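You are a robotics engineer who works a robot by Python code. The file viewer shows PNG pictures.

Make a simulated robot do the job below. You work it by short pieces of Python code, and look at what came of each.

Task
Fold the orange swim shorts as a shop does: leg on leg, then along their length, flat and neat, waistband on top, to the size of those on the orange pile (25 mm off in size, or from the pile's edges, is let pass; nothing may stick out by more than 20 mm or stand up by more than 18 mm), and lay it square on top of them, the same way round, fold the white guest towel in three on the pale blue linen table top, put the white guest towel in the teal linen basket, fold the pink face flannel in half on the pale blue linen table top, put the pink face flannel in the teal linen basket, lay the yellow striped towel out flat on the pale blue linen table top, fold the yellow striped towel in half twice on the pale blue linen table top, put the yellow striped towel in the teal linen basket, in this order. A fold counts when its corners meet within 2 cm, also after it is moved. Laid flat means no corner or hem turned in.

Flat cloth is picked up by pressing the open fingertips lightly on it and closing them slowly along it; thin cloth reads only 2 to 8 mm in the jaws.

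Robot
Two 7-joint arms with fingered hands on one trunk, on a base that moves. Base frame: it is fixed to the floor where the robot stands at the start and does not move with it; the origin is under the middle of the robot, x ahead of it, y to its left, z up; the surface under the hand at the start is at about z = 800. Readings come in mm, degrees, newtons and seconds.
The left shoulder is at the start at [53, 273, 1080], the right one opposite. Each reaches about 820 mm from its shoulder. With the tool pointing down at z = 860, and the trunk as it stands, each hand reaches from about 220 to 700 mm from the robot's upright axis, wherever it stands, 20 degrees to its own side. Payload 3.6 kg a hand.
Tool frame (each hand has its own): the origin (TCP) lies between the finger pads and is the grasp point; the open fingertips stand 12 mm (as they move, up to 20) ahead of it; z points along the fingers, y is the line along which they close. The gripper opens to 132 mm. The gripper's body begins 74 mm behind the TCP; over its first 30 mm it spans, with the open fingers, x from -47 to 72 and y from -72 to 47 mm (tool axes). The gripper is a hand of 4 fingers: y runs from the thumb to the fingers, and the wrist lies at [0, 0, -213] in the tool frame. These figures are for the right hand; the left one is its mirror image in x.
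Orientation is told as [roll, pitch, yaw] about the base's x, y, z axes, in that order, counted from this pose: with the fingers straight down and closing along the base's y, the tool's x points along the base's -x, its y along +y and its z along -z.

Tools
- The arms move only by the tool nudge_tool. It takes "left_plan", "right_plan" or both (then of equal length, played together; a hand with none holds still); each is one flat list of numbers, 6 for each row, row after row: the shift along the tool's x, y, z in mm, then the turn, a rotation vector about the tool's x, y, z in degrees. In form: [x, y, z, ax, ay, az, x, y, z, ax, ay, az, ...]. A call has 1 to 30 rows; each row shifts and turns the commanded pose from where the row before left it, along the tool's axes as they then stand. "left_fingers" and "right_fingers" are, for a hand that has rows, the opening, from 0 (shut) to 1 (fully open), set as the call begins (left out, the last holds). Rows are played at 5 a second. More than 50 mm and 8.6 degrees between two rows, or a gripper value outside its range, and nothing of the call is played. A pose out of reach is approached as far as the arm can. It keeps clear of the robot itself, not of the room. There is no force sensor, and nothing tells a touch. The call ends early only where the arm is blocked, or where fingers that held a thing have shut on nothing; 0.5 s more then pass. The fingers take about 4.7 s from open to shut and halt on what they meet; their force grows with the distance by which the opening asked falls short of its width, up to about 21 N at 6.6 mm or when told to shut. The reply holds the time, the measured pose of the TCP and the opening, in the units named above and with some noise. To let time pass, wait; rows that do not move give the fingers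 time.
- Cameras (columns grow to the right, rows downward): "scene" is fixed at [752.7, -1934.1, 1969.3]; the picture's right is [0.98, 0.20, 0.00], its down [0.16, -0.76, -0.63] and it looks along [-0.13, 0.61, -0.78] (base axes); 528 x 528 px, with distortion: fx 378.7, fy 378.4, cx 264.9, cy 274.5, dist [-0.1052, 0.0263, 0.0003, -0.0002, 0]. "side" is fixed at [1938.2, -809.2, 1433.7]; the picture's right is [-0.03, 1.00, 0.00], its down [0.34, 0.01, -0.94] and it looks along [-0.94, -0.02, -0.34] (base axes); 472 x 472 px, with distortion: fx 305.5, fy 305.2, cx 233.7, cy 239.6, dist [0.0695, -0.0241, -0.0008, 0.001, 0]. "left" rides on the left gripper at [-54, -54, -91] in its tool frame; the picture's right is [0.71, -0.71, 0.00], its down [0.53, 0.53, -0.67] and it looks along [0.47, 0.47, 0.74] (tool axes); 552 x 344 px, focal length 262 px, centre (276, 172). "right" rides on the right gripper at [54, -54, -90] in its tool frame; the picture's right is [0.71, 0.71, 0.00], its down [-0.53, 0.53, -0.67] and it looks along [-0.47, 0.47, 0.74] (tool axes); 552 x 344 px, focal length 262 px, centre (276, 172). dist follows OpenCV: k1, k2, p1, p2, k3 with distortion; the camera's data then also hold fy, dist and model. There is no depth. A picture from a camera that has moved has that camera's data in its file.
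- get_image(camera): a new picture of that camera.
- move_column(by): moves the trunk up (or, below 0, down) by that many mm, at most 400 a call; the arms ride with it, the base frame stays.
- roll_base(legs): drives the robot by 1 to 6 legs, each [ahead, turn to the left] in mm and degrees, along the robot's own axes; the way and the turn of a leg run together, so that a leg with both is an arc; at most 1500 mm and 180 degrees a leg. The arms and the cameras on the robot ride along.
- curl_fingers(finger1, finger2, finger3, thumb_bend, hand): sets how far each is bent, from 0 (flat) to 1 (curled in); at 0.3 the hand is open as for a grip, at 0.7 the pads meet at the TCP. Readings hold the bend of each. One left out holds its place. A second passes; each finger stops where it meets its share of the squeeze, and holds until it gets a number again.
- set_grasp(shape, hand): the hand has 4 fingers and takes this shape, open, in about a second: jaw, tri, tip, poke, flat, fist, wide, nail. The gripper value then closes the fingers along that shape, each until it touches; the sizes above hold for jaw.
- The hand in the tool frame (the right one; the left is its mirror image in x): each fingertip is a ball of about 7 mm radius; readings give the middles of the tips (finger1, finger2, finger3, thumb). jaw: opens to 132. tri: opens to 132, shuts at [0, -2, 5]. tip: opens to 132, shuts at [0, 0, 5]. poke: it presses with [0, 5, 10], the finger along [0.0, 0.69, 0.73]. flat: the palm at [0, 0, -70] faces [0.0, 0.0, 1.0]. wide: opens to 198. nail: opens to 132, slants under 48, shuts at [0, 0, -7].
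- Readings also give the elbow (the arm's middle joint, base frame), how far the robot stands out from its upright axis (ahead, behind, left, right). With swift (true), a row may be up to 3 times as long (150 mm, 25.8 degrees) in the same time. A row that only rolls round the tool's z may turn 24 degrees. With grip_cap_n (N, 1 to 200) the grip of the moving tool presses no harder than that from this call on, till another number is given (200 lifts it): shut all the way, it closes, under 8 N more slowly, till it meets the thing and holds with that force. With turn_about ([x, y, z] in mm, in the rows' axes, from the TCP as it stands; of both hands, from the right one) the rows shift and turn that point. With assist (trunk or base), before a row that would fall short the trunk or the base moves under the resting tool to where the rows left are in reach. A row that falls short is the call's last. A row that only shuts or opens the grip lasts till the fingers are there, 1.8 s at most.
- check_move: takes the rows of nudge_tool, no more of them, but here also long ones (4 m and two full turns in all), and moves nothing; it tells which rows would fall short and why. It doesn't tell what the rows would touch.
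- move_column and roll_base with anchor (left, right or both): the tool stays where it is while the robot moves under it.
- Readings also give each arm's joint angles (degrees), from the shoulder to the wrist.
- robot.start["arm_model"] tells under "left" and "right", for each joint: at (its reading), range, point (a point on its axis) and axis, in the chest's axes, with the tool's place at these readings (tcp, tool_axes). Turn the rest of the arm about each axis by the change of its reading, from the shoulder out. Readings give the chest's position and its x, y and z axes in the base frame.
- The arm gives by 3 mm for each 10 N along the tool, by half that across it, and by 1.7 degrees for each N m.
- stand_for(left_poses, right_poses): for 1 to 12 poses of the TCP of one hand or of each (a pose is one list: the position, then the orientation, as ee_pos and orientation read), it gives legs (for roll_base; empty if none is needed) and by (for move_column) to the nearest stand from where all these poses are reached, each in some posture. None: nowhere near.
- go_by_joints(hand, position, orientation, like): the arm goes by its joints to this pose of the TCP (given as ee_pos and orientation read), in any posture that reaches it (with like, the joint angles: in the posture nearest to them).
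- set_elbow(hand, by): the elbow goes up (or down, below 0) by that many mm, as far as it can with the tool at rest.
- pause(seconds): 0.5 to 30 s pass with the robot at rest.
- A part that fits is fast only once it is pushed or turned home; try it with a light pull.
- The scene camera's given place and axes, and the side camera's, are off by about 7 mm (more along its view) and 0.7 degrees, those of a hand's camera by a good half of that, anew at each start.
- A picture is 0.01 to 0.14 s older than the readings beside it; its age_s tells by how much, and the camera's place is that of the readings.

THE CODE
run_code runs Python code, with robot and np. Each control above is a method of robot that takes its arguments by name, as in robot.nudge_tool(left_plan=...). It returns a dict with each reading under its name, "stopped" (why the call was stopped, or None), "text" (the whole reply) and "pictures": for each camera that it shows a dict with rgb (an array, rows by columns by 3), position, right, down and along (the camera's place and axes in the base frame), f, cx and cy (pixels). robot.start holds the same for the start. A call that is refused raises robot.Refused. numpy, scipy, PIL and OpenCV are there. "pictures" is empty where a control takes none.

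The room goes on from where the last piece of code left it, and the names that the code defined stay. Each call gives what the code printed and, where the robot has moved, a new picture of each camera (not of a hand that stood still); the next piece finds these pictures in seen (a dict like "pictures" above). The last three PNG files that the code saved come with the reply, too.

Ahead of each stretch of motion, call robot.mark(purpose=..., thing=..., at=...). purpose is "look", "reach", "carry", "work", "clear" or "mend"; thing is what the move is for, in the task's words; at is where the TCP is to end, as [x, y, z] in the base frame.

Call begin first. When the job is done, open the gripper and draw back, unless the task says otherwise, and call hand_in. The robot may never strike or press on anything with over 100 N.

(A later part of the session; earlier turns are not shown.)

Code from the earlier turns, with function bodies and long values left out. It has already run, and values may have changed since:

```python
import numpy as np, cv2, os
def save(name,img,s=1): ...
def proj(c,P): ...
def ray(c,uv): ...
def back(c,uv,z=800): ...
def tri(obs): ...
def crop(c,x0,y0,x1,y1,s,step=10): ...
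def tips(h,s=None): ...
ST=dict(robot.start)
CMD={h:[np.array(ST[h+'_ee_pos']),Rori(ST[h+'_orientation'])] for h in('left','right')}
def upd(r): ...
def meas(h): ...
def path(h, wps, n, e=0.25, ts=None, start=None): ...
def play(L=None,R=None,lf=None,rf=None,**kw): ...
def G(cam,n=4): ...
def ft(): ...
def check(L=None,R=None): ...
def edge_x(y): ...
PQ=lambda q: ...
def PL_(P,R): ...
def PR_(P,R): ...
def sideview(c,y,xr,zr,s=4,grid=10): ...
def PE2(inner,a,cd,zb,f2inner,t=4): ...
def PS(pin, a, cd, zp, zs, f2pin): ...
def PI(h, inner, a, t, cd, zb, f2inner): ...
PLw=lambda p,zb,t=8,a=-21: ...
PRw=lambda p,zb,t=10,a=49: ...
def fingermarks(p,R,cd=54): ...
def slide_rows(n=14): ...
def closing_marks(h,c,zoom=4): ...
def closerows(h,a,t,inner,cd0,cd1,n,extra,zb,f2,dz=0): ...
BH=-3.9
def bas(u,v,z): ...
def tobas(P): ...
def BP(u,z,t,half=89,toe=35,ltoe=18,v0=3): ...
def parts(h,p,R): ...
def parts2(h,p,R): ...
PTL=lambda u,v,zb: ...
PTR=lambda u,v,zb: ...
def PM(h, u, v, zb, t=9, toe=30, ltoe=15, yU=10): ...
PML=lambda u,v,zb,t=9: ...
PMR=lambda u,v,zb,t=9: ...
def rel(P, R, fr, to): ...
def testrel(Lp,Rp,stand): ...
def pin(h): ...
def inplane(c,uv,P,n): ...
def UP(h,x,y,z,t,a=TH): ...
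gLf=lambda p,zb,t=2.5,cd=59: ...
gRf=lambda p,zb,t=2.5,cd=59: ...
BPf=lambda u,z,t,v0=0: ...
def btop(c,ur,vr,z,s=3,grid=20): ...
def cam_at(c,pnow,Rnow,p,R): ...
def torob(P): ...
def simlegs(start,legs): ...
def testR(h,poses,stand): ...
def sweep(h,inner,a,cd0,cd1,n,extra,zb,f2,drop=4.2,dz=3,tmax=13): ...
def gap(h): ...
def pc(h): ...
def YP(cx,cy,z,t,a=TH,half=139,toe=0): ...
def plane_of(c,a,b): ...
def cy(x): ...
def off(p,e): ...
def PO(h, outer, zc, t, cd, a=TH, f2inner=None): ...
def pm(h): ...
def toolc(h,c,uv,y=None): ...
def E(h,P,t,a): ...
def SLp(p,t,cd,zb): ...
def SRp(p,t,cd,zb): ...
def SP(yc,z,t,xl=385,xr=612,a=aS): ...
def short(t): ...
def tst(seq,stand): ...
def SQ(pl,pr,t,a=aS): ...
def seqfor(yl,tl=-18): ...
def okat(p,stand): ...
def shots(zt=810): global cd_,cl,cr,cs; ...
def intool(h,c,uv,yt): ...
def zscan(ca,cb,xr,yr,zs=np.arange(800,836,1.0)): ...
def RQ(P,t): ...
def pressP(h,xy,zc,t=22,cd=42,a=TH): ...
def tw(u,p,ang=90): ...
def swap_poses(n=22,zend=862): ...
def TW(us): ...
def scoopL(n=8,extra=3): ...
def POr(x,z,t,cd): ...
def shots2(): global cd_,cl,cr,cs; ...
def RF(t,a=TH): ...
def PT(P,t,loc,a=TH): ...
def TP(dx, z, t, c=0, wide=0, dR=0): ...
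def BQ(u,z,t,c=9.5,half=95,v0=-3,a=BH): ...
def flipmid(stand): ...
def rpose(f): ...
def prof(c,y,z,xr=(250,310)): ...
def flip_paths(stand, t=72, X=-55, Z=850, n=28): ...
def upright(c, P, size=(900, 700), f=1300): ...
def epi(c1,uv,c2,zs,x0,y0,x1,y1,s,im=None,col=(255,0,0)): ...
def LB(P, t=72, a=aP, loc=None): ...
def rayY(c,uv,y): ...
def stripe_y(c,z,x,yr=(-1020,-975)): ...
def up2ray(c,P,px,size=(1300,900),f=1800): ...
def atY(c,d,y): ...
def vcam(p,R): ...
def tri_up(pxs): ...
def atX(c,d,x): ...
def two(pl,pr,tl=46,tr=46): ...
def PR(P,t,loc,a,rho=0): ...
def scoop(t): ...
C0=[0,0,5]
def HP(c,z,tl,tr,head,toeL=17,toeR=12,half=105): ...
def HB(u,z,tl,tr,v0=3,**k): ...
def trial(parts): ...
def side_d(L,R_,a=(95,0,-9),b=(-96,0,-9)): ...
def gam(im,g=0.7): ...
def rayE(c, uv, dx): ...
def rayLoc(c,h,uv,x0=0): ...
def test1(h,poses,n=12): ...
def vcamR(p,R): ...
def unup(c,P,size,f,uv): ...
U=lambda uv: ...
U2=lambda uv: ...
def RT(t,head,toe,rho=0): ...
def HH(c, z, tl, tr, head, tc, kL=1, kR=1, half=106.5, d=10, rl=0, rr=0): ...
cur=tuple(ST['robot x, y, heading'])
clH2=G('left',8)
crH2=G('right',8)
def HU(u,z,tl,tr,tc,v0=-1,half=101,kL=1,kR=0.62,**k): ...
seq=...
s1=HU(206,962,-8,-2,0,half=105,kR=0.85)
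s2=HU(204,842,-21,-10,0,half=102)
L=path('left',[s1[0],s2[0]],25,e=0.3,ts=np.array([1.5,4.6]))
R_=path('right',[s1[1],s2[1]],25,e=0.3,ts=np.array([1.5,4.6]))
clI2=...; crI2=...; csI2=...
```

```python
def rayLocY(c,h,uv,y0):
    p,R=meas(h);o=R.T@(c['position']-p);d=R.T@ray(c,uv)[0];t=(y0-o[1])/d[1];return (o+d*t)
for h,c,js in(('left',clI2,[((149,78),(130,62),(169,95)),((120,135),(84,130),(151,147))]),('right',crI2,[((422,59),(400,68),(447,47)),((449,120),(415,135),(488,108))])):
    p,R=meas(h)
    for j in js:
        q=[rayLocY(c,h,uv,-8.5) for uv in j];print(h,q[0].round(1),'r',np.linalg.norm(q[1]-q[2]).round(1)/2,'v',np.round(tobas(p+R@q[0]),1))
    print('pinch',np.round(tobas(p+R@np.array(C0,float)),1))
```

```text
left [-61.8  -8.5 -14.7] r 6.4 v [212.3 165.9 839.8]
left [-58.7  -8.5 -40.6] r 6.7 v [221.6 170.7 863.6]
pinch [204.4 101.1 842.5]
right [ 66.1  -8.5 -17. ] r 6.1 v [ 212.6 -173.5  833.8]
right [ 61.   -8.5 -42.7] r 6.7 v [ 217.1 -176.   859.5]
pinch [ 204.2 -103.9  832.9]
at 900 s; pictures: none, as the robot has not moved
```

```python
for u_,z_ in((292,880),(292,858),(270,835),(245,815)):
    for tl in(-20,-12,-5,2):
        r_=tst([HU(u_,z_,tl,max(tl,-8),0,half=104)],cur);r2=trial([(cur,80,[HU(u_,z_,tl,max(tl,-8),0,half=104)])])
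        print(u_,z_,tl,str(r_)[:150],'|',str(r2)[:60])
save('a.png',btop(csI2,(140,440),(-200,200),695,3.2,20))
print(tri([(csI2,(256,434)),(crI2,(30,62))]),tri([(csI2,(233,513)),(clI2,(545,59))]))
```

```text
292 880 -20 ['left hand would fall short: row 1 (row 1: the arm is stretched; short by 52.0 mm and 0.0 degrees; no clear posture reach', 'right hand would fall sh | ['left hand would fall short: row 1 (row 1: the arm is stret
292 880 -12 ['left hand would fall short: row 1 (row 1: the arm is stretched; short by 26.0 mm and 2.0 degrees; the last pose is in re', 'right hand would fall sh | ['every row is in reach']
292 880 -5 ['every row is in reach'] | ['every row is in reach']
292 880 2 ['every row is in reach'] | ['every row is in reach']
292 858 -20 ['left hand would fall short: row 1 (row 1: the arm is stretched; short by 50.0 mm and 0.0 degrees; no clear posture reach', 'right hand would fall sh | ['left hand would fall short: row 1 (row 1: the arm is stret
292 858 -12 ['left hand would fall short: row 1 (row 1: the arm is stretched; short by 28.0 mm and 3.0 degrees; the last pose is in re', 'right hand would fall sh | ['every row is in reach']
292 858 -5 ['right hand would fall short: row 1 (row 1: the arm is stretched; short by 3.0 mm and 0.0 degrees; the last pose is in re'] | ['every row is in reach']
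292 858 2 ['every row is in reach'] | ['every row is in reach']
270 835 -20 ['left hand would fall short: row 1 (row 1: the arm is stretched; short by 29.0 mm and 0.0 degrees; the last pose is in re'] | ['every row is in reach']
270 835 -12 ['every row is in reach'] | ['every row is in reach']
270 835 -5 ['every row is in reach'] | ['every row is in reach']
270 835 2 ['every row is in reach'] | ['every row is in reach']
245 815 -20 ['left hand would fall short: row 1 (row 1: the arm is stretched; short by 7.0 mm and 0.0 degrees; the last pose is in rea'] | ['every row is in reach']
245 815 -12 ['every row is in reach'] | ['every row is in reach']
245 815 -5 ['every row is in reach'] | ['every row is in reach']
245 815 2 ['every row is in reach'] | ['every row is in reach']
(array([  665.8 , -1598.95,   688.16]), [1.3, 1.3]) (array([  639.84, -1841.66,   689.3 ]), [10.0, 10.0])
at 900 s; pictures: scene, side, a.png
```

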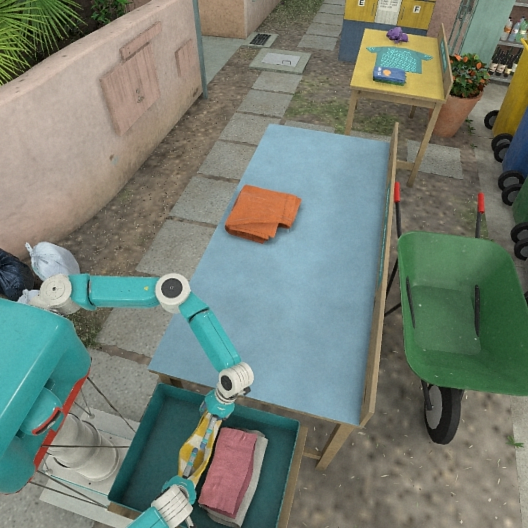

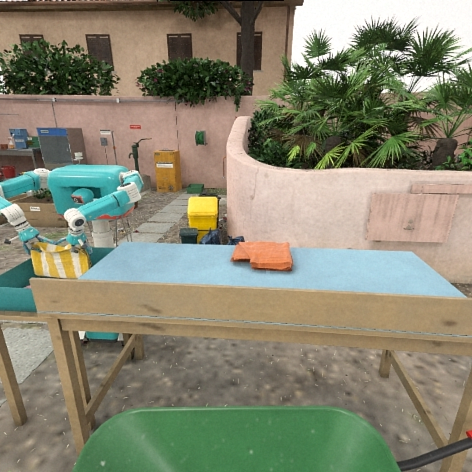

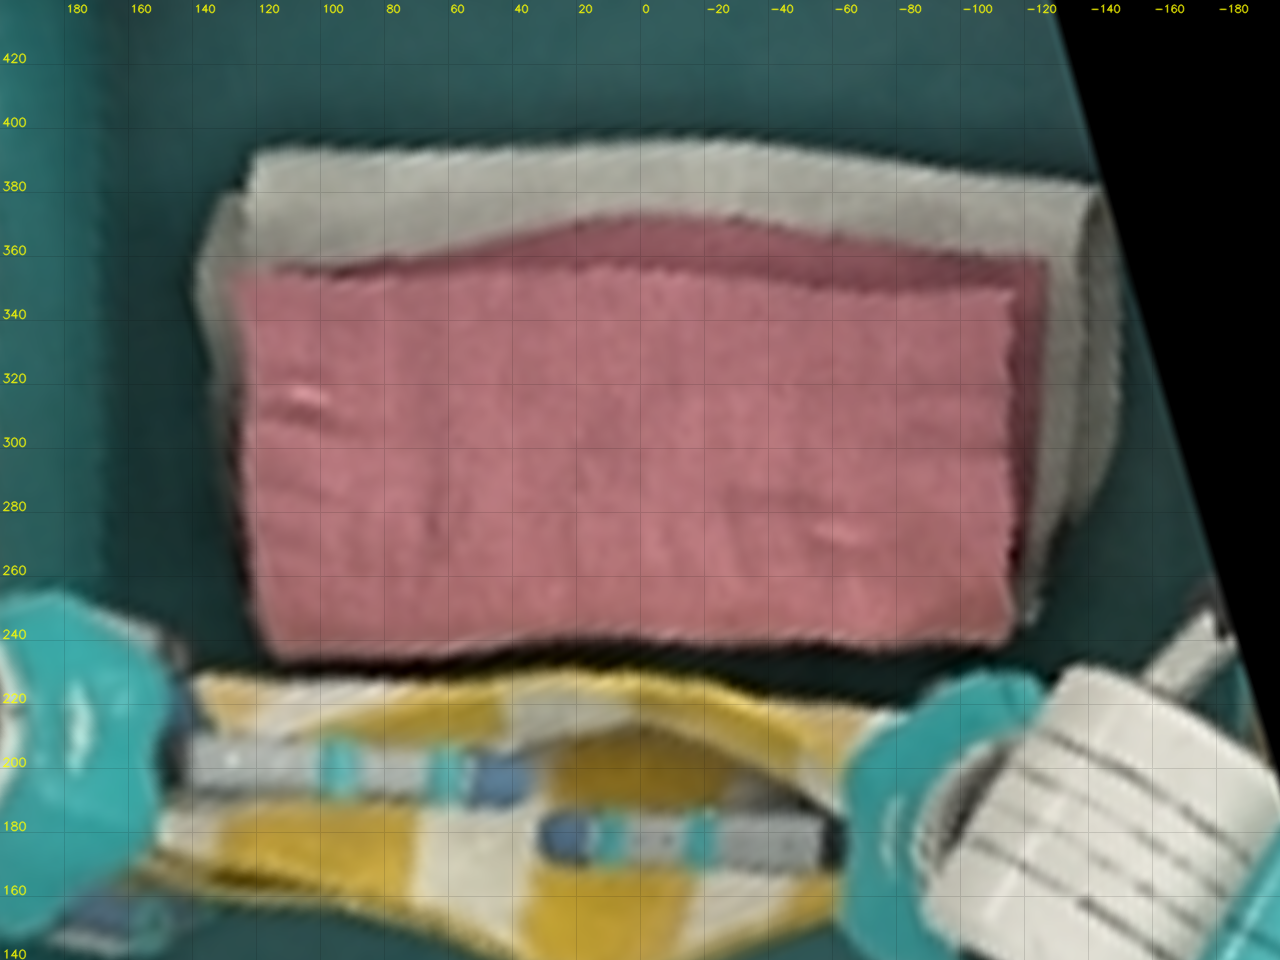

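```python
m=[HU(207,870,-17,-8,0,half=104.5,v0=-2),HU(243,884,-10,-3,0,half=106.5,v0=-2),HU(286,868,-4,1,0,half=106.5,v0=-2)]
ts=np.array([1.2,2.4,4.2])
L=path('left',[p[0] for p in m],21,e=0.3,ts=ts);R_=path('right',[p[1] for p in m],21,e=0.3,ts=ts)
lay=[HU(283,852,-5,0,0,half=106.5,v0=-2),HU(262,838,-12,-4,5,half=106,v0=-2),HU(236,823,-12,-4,10,half=105,v0=-2),HU(200,803,0,5,20,half=104,v0=-2),HU(166,775,25,28,40,half=103.5,v0=-2),HU(143,748,45,47,60,half=103.5,v0=-2)]
print(tst(m+lay,cur))
if check(L,R_):
    robot.mark(purpose='carry',thing='yellow striped towel',at=[float(v) for v in lay[-1][0][0]])
    play(L,R_)
    for h in('left','right'):print(h,gap(h),ST[h+'_bend'],np.round([tobas(p) for p in tips(h,ST)],0).tolist())
    clJ2=G('left',8);crJ2=G('right',8);csJ2=G('scene',10);cdJ2=G('side',8)
    save('a.png',np.vstack([cv2.resize(gam(c['rgb'],0.6),None,fx=2.2,fy=2.2,interpolation=cv2.INTER_CUBIC) for c in(clJ2,crJ2)]))
    save('c.png',np.hstack([crop(csJ2,100,368,280,528,5),crop(cdJ2,0,170,110,330,5)]))
```

```text
['every row is in reach']
left n 21 max step 9.5 1.4
right n 21 max step 9.5 1.0
every row is in reach
left 17.4 [0.38, 0.66, 0.05, 0.69] [[284.0, 160.0, 852.0], [275.0, 102.0, 869.0], [290.0, 16.0, 914.0], [292.0, 104.0, 870.0]]
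right 17.9 [0.36, 0.65, 0.0, 0.73] [[287.0, -170.0, 842.0], [273.0, -109.0, 857.0], [286.0, -18.0, 905.0], [290.0, -110.0, 861.0]]
at 906 s; pictures: scene, right, left, side, a.png, c.png
```

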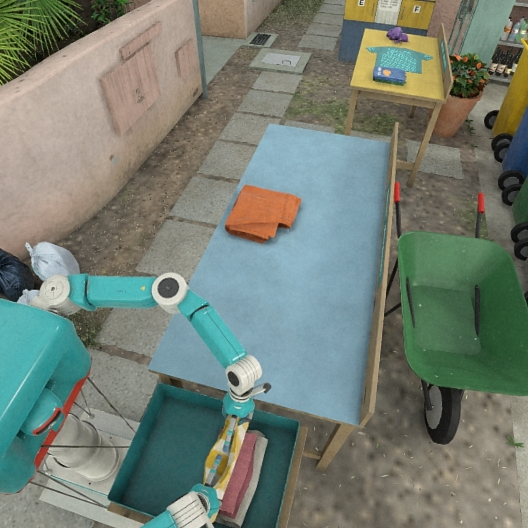

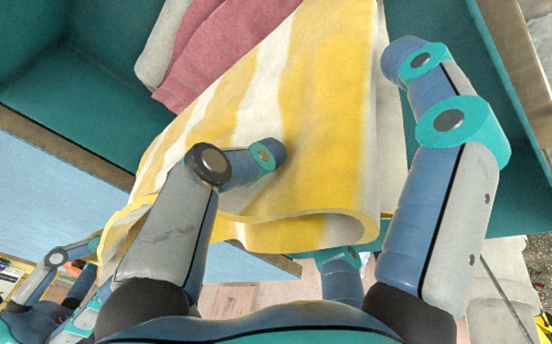

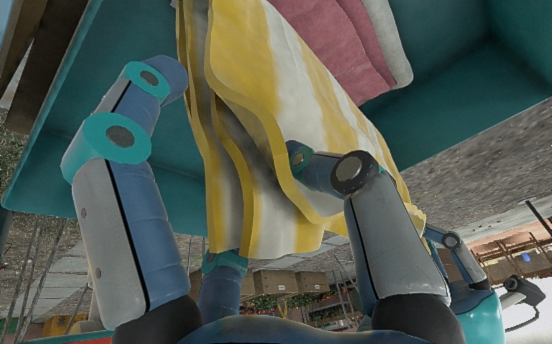

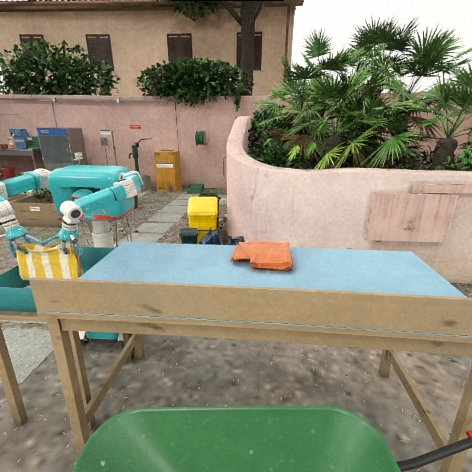

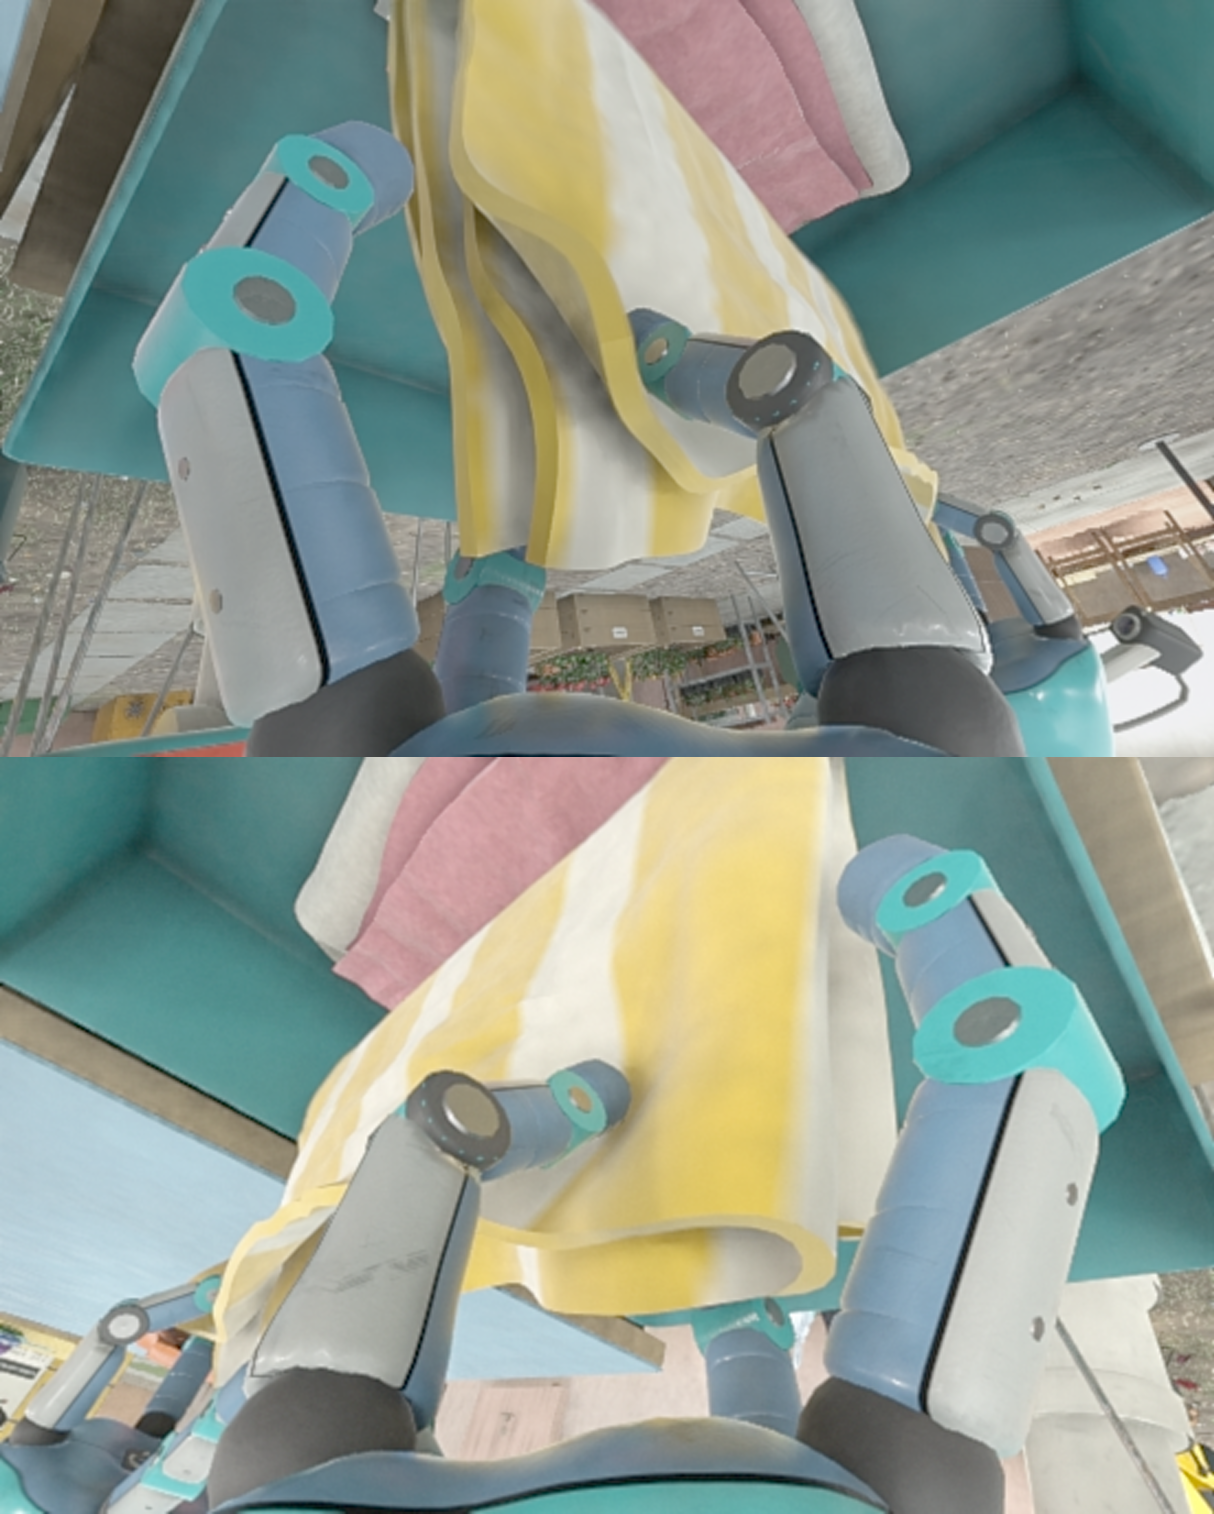

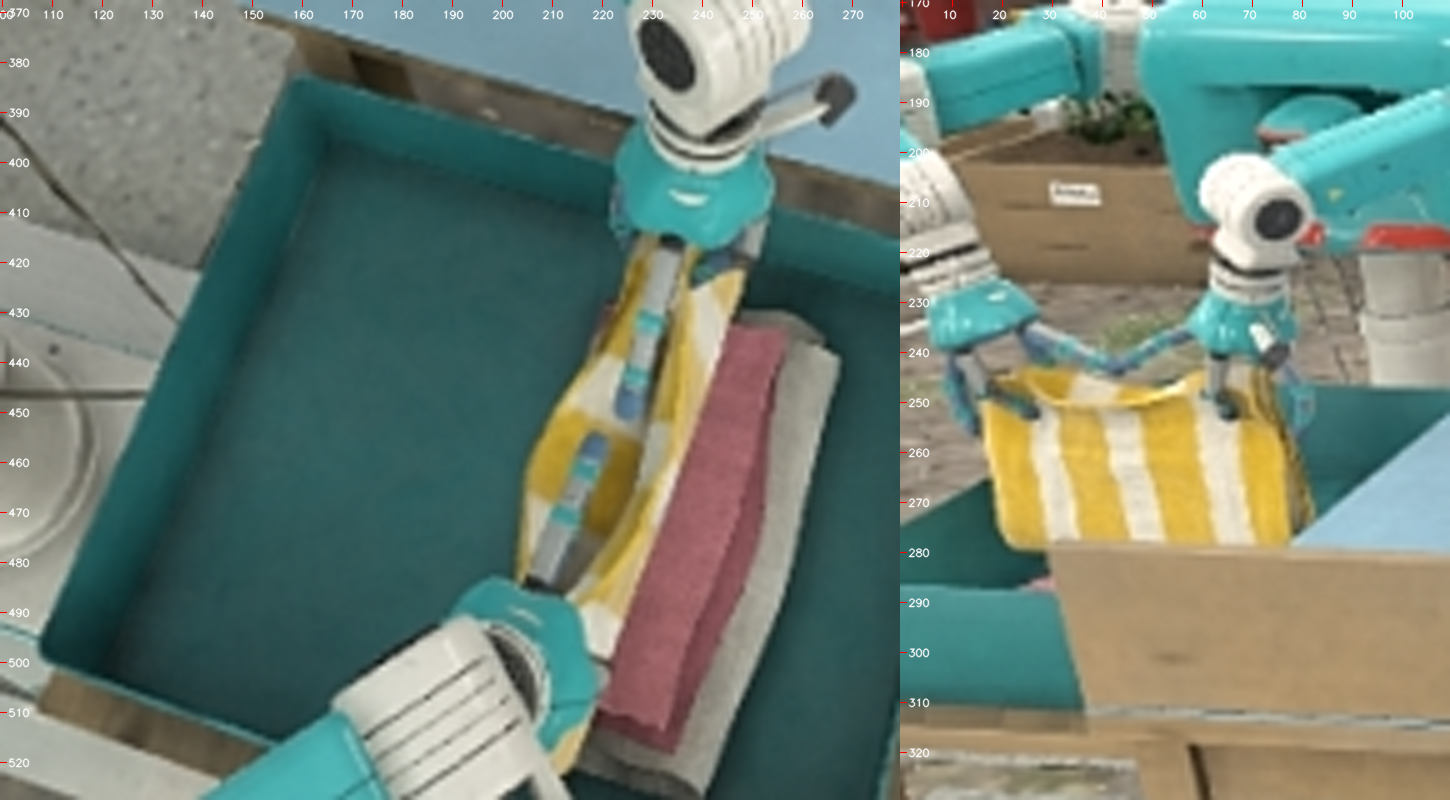

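```python
lay1=lay[:3]+[HU(198,802,3,7,22,half=104,v0=-2)]
ts=np.array([0.9,1.9,2.9,4.4])
L=path('left',[p[0] for p in lay1],22,e=0.2,ts=ts);R_=path('right',[p[1] for p in lay1],22,e=0.2,ts=ts)
if check(L,R_):
    play(L,R_)
    for h in('left','right'):print(h,gap(h),ST[h+'_bend'],np.round([tobas(p) for p in tips(h,ST)],0).tolist())
    clK2=G('left',8);crK2=G('right',8);csK2=G('scene',10);cdK2=G('side',8)
    save('a.png',np.vstack([cv2.resize(gam(c['rgb'],0.6),None,fx=2.2,fy=2.2,interpolation=cv2.INTER_CUBIC) for c in(clK2,crK2)]))
    save('c.png',np.hstack([crop(csK2,100,368,280,528,5),crop(cdK2,0,170,110,330,5)]))
    save('b.png',np.hstack([btop(clK2,(0,300),(120,240),780,3,20),btop(crK2,(0,300),(-240,-120),780,3,20)]))
    print(tobas(clK2['position']),tobas(crK2['position']))
```

```text
left n 22 max step 7.0 2.3
right n 22 max step 6.8 1.7
every row is in reach
left 18.6 [0.38, 0.66, 0.05, 0.69] [[198.0, 158.0, 784.0], [187.0, 100.0, 800.0], [197.0, 14.0, 847.0], [205.0, 102.0, 802.0]]
right 17.9 [0.36, 0.65, 0.0, 0.73] [[204.0, -167.0, 775.0], [188.0, -105.0, 789.0], [196.0, -15.0, 839.0], [205.0, -107.0, 794.0]]
[249.56 184.98 877.12] [ 246.26 -187.25  874.07]
at 912 s; pictures: scene, right, left, side, a.png, c.png, b.png
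```

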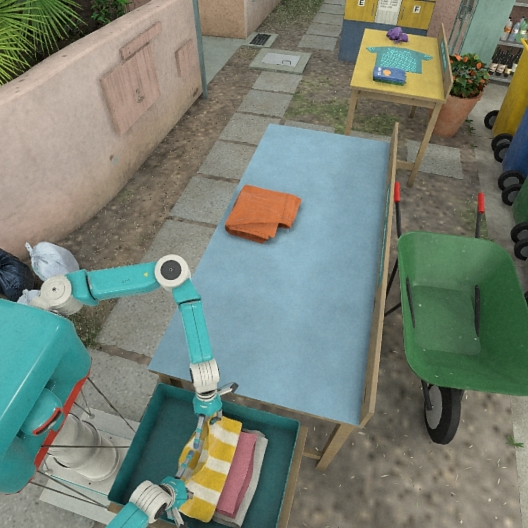

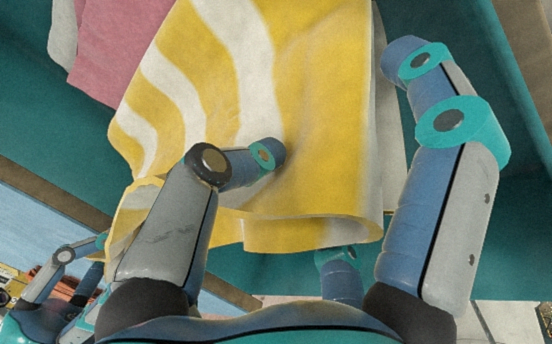

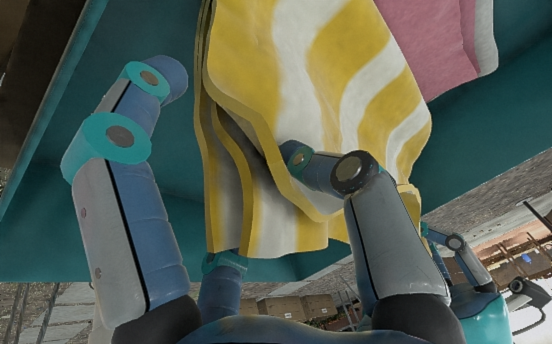

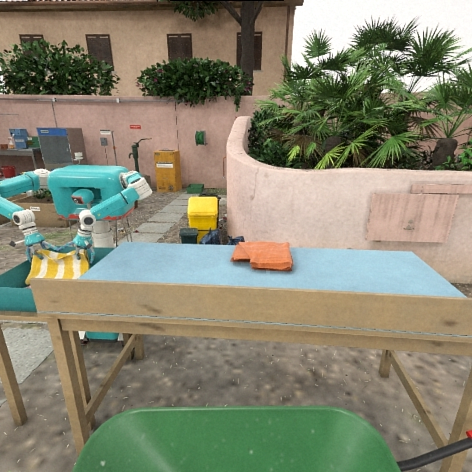

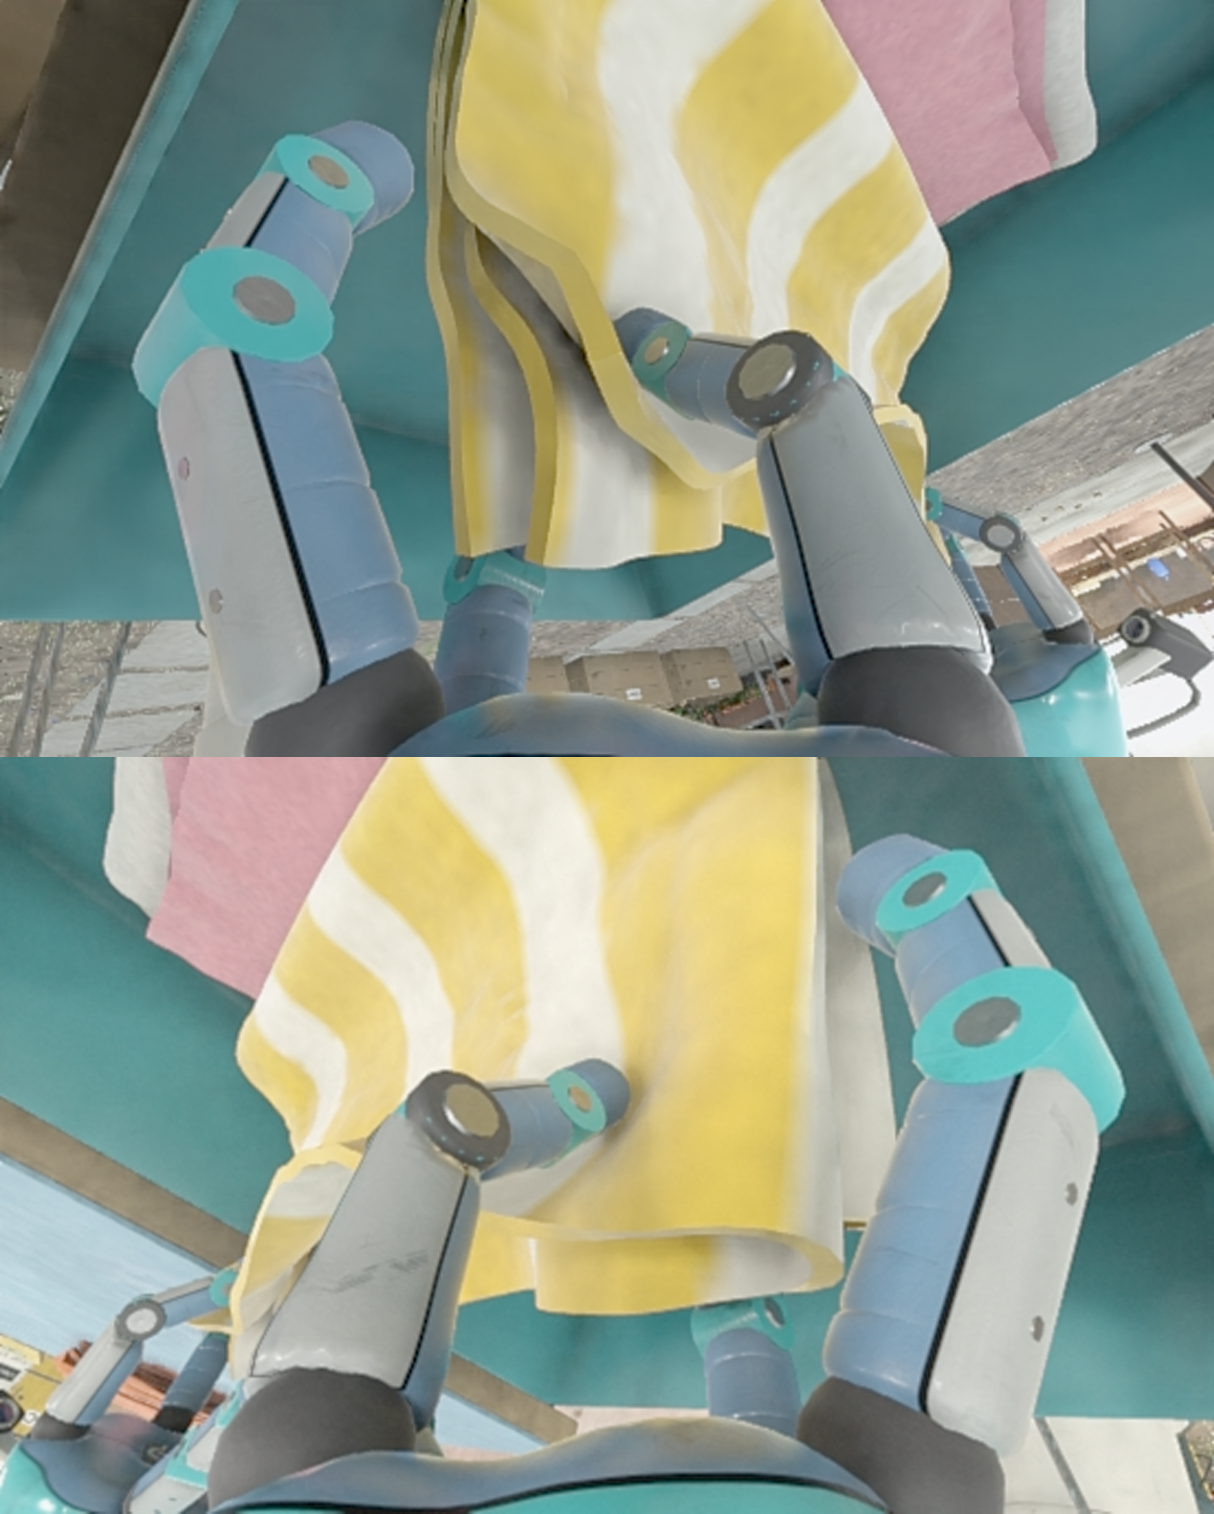

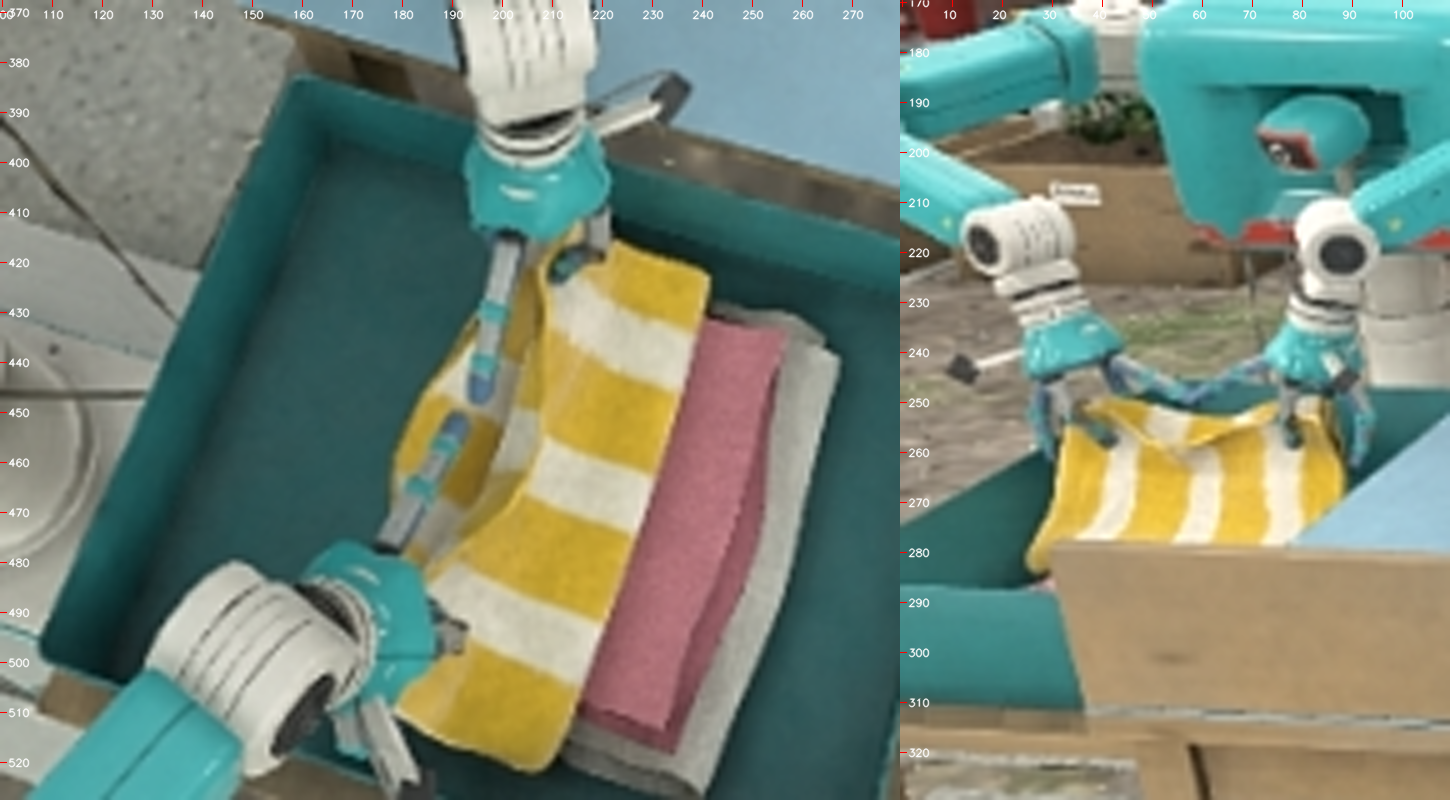

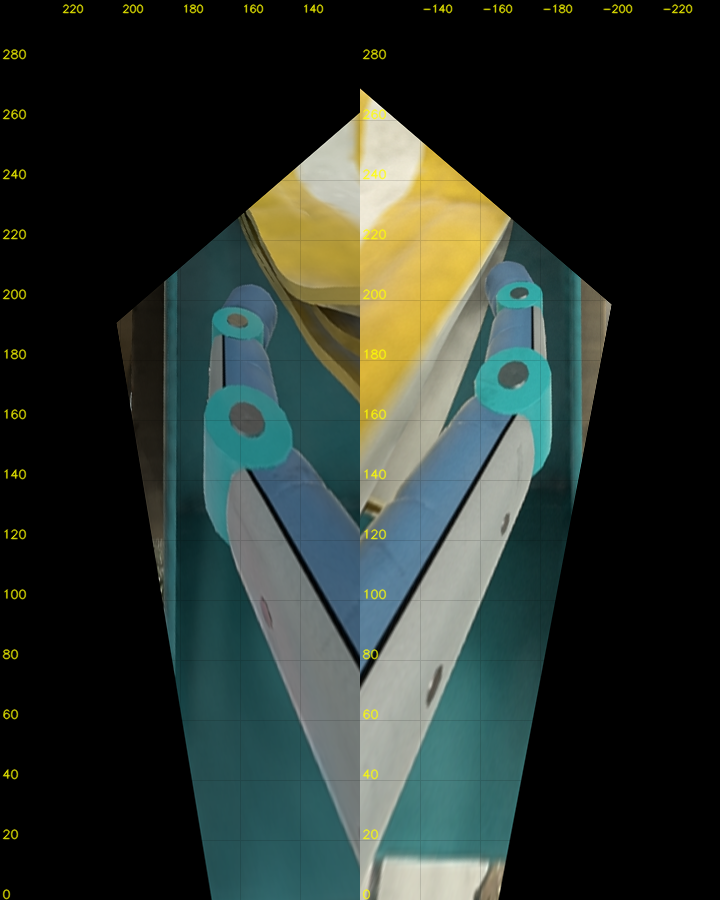

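```python
print([np.round(tobas(back(csK2,uv,708)),0).tolist() for uv in[(241,424),(228,472),(213,517)]])
lay2=[HU(170,778,25,28,40,half=103.5,v0=-2.5),HU(146,751,46,48,60,half=103.5,v0=-2.5)]
ts=np.array([1.7,3.6])
L=path('left',[p[0] for p in lay2],18,e=0.2,ts=ts);R_=path('right',[p[1] for p in lay2],18,e=0.2,ts=ts)
def ext(ps,loc):return np.array([tobas(p[0]+p[1]@np.array(loc,float)) for p in ps])
print('knuckle L',ext(L,(-58.7,0,-40.6))[:,1].max()+7,'R',ext(R_,(61,0,-42.7))[:,1].min()-7)
for loc in[(-47,0,-74),(-47,0,-114),(-33,33,-114),(0,47,-114),(-54,-54,-91)]:print(loc,ext(L[-1:],loc).round(0),ext(R_[-1:],(-loc[0],loc[1],loc[2])).round(0))
if check(L,R_):
    play(L,R_)
    for h in('left','right'):print(h,gap(h),ST[h+'_bend'],np.round([tobas(p) for p in tips(h,ST)],0).tolist(),(meas(h)[0]-CMD[h][0]).round(1))
    clL2=G('left',8);crL2=G('right',8);csL2=G('scene',10);cdL2=G('side',8)
    save('a.png',np.vstack([cv2.resize(gam(c['rgb'],0.6),None,fx=2.2,fy=2.2,interpolation=cv2.INTER_CUBIC) for c in(clL2,crL2)]))
    save('c.png',np.hstack([crop(csL2,100,368,280,528,5),crop(cdL2,0,170,110,330,5)]))
```

```text
[[297.0, 140.0, 708.0], [302.0, -12.0, 708.0], [300.0, -141.0, 708.0]]
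knuckle L 178.6208470920126 R -185.00077171908802
(-47, 0, -74) [[102. 170. 794.]] [[ 108. -173.  788.]]
(-47, 0, -114) [[ 75. 182. 820.]] [[  80. -185.  813.]]
(-33, 33, -114) [[ 49. 168. 799.]] [[  55. -171.  792.]]
(0, 47, -114) [[ 32. 137. 796.]] [[  38. -140.  787.]]
(-54, -54, -91) [[129. 181. 842.]] [[ 134. -185.  838.]]
left n 18 max step 5.2 2.9
right n 18 max step 4.8 2.8
every row is in reach
left 16.8 [0.38, 0.67, 0.05, 0.7] [[159.0, 157.0, 739.0], [141.0, 100.0, 744.0], [116.0, 13.0, 784.0], [152.0, 101.0, 757.0]] [ 0.7 -0.3  1.3]
right 18.4 [0.36, 0.66, 0.0, 0.71] [[169.0, -168.0, 735.0], [149.0, -107.0, 736.0], [122.0, -16.0, 778.0], [159.0, -108.0, 751.0]] [ 1.6 -1.3  0.6]
at 916 s; pictures: scene, right, left, side, a.png, c.png
```

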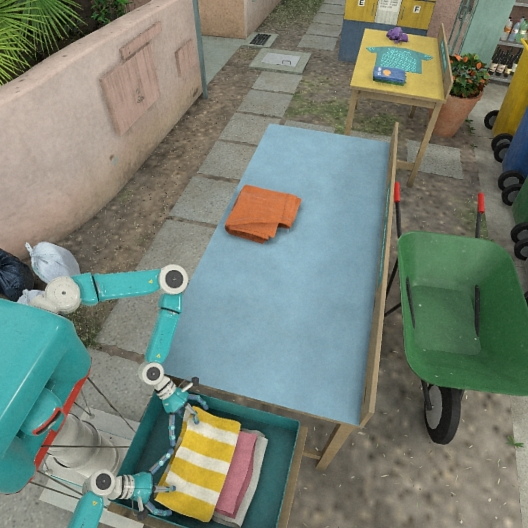

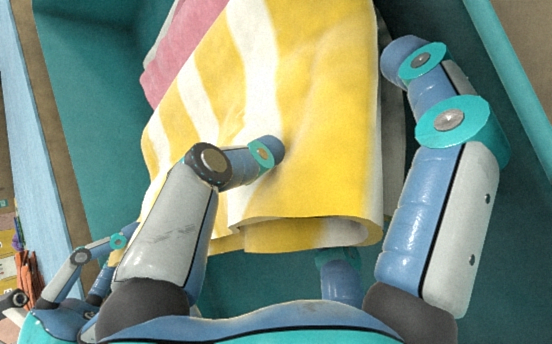

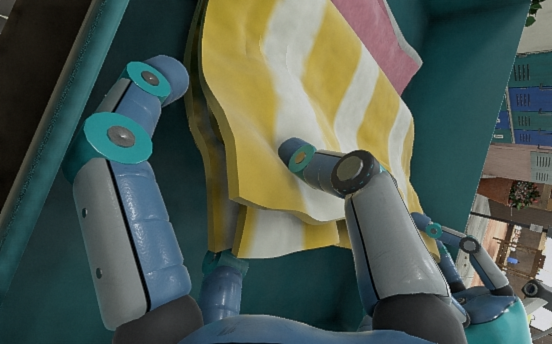

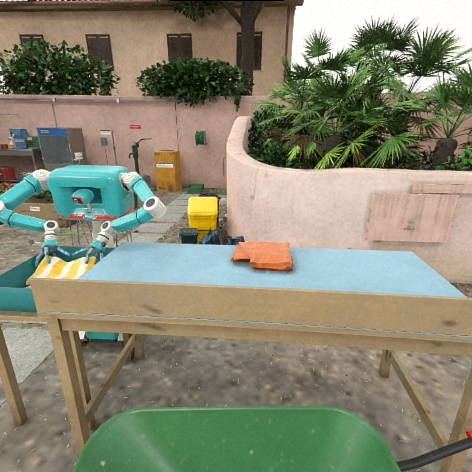

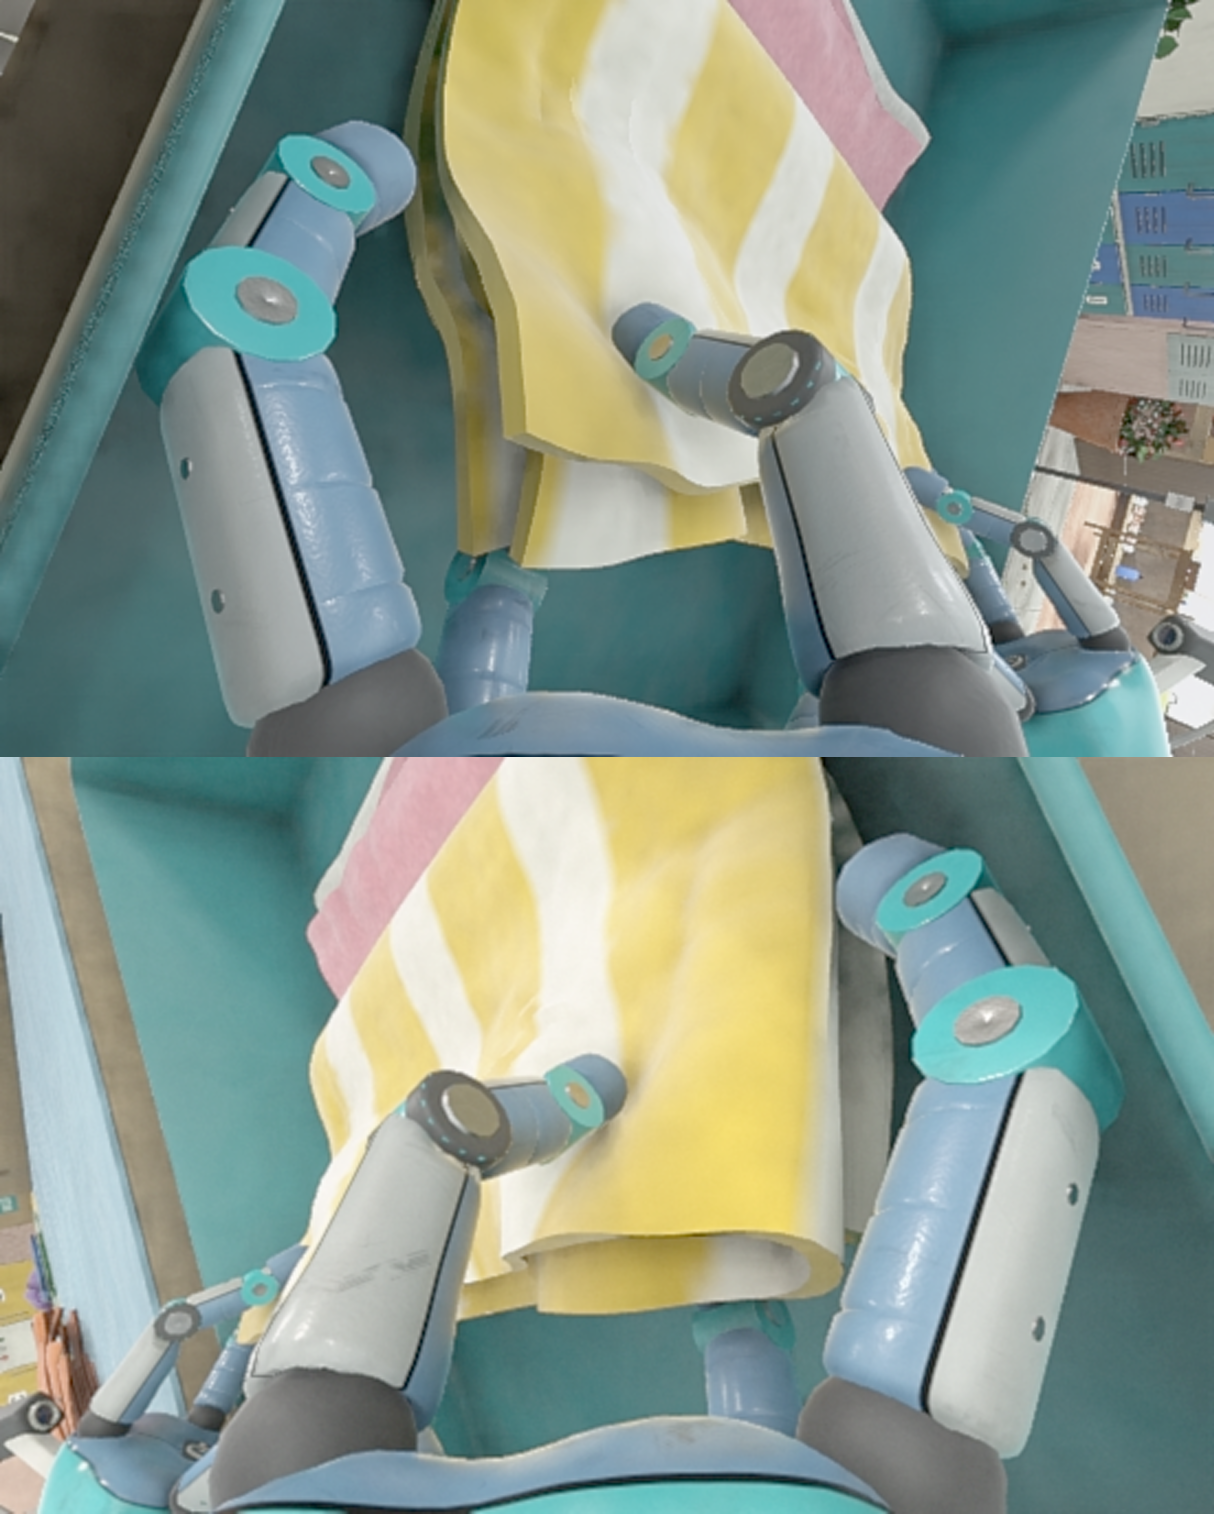

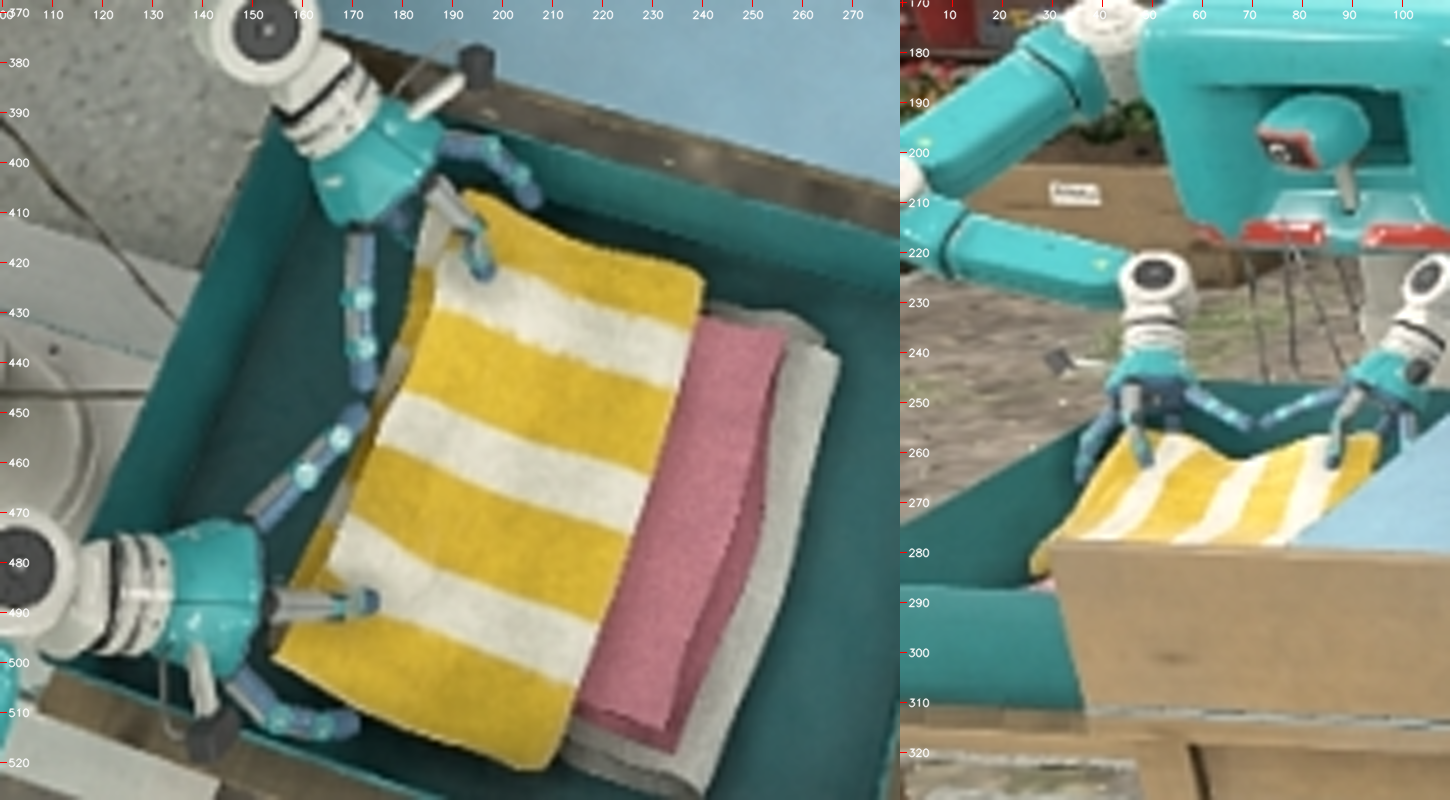

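```python
dn=HU(149,728,46,48,60,half=103.5,v0=-2.3)
L=path('left',[dn[0]],8,e=0.3);R_=path('right',[dn[1]],8,e=0.3)
if check(L,R_):
    robot.mark(purpose='clear',thing='yellow striped towel',at=[float(v) for v in dn[0][0]])
    upd(robot.curl_fingers(finger2=0.57,thumb_bend=0.5,hand='right'))
    upd(robot.curl_fingers(finger2=0.57,thumb_bend=0.5,hand='left'))
    print(ST['left_bend'],ST['right_bend'])
    clM1=G('left',3)
    if ST['left_bend'][1]<0.62 and ST['right_bend'][1]<0.62 and ST['left_bend'][3]<0.6 and ST['right_bend'][3]<0.6:
        play(L,R_)
    for h in('left','right'):print(h,gap(h),ST[h+'_bend'],np.round([tobas(p) for p in tips(h,ST)],0).tolist(),(meas(h)[0]-CMD[h][0]).round(1))
    clM2=G('left',10);crM2=G('right',8);csM2=G('scene',10)
    save('a.png',np.vstack([cv2.resize(gam(c['rgb'],0.6),None,fx=2.2,fy=2.2,interpolation=cv2.INTER_CUBIC) for c in(clM2,crM2)]))
    save('b.png',np.hstack([gam(crop(c,160,60,320,300,4),0.5) for c in(clM1,clM2)]))
    save('c.png',crop(csM2,100,368,280,528,5))
```

```text
left n 8 max step 3.5 0.0
right n 8 max step 3.5 0.0
every row is in reach
[0.38, 0.58, 0.05, 0.5] [0.36, 0.56, 0.0, 0.5]
left 68.1 [0.38, 0.56, 0.05, 0.5] [[162.0, 157.0, 716.0], [130.0, 100.0, 707.0], [118.0, 13.0, 760.0], [176.0, 101.0, 756.0]] [ 0.6 -0.9  0.6]
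right 68.5 [0.36, 0.56, 0.0, 0.5] [[171.0, -166.0, 711.0], [138.0, -106.0, 702.0], [125.0, -14.0, 754.0], [185.0, -106.0, 752.0]] [ 0.9 -0.2  0.1]
at 921 s; pictures: scene, right, left, side, a.png, b.png, c.png
```

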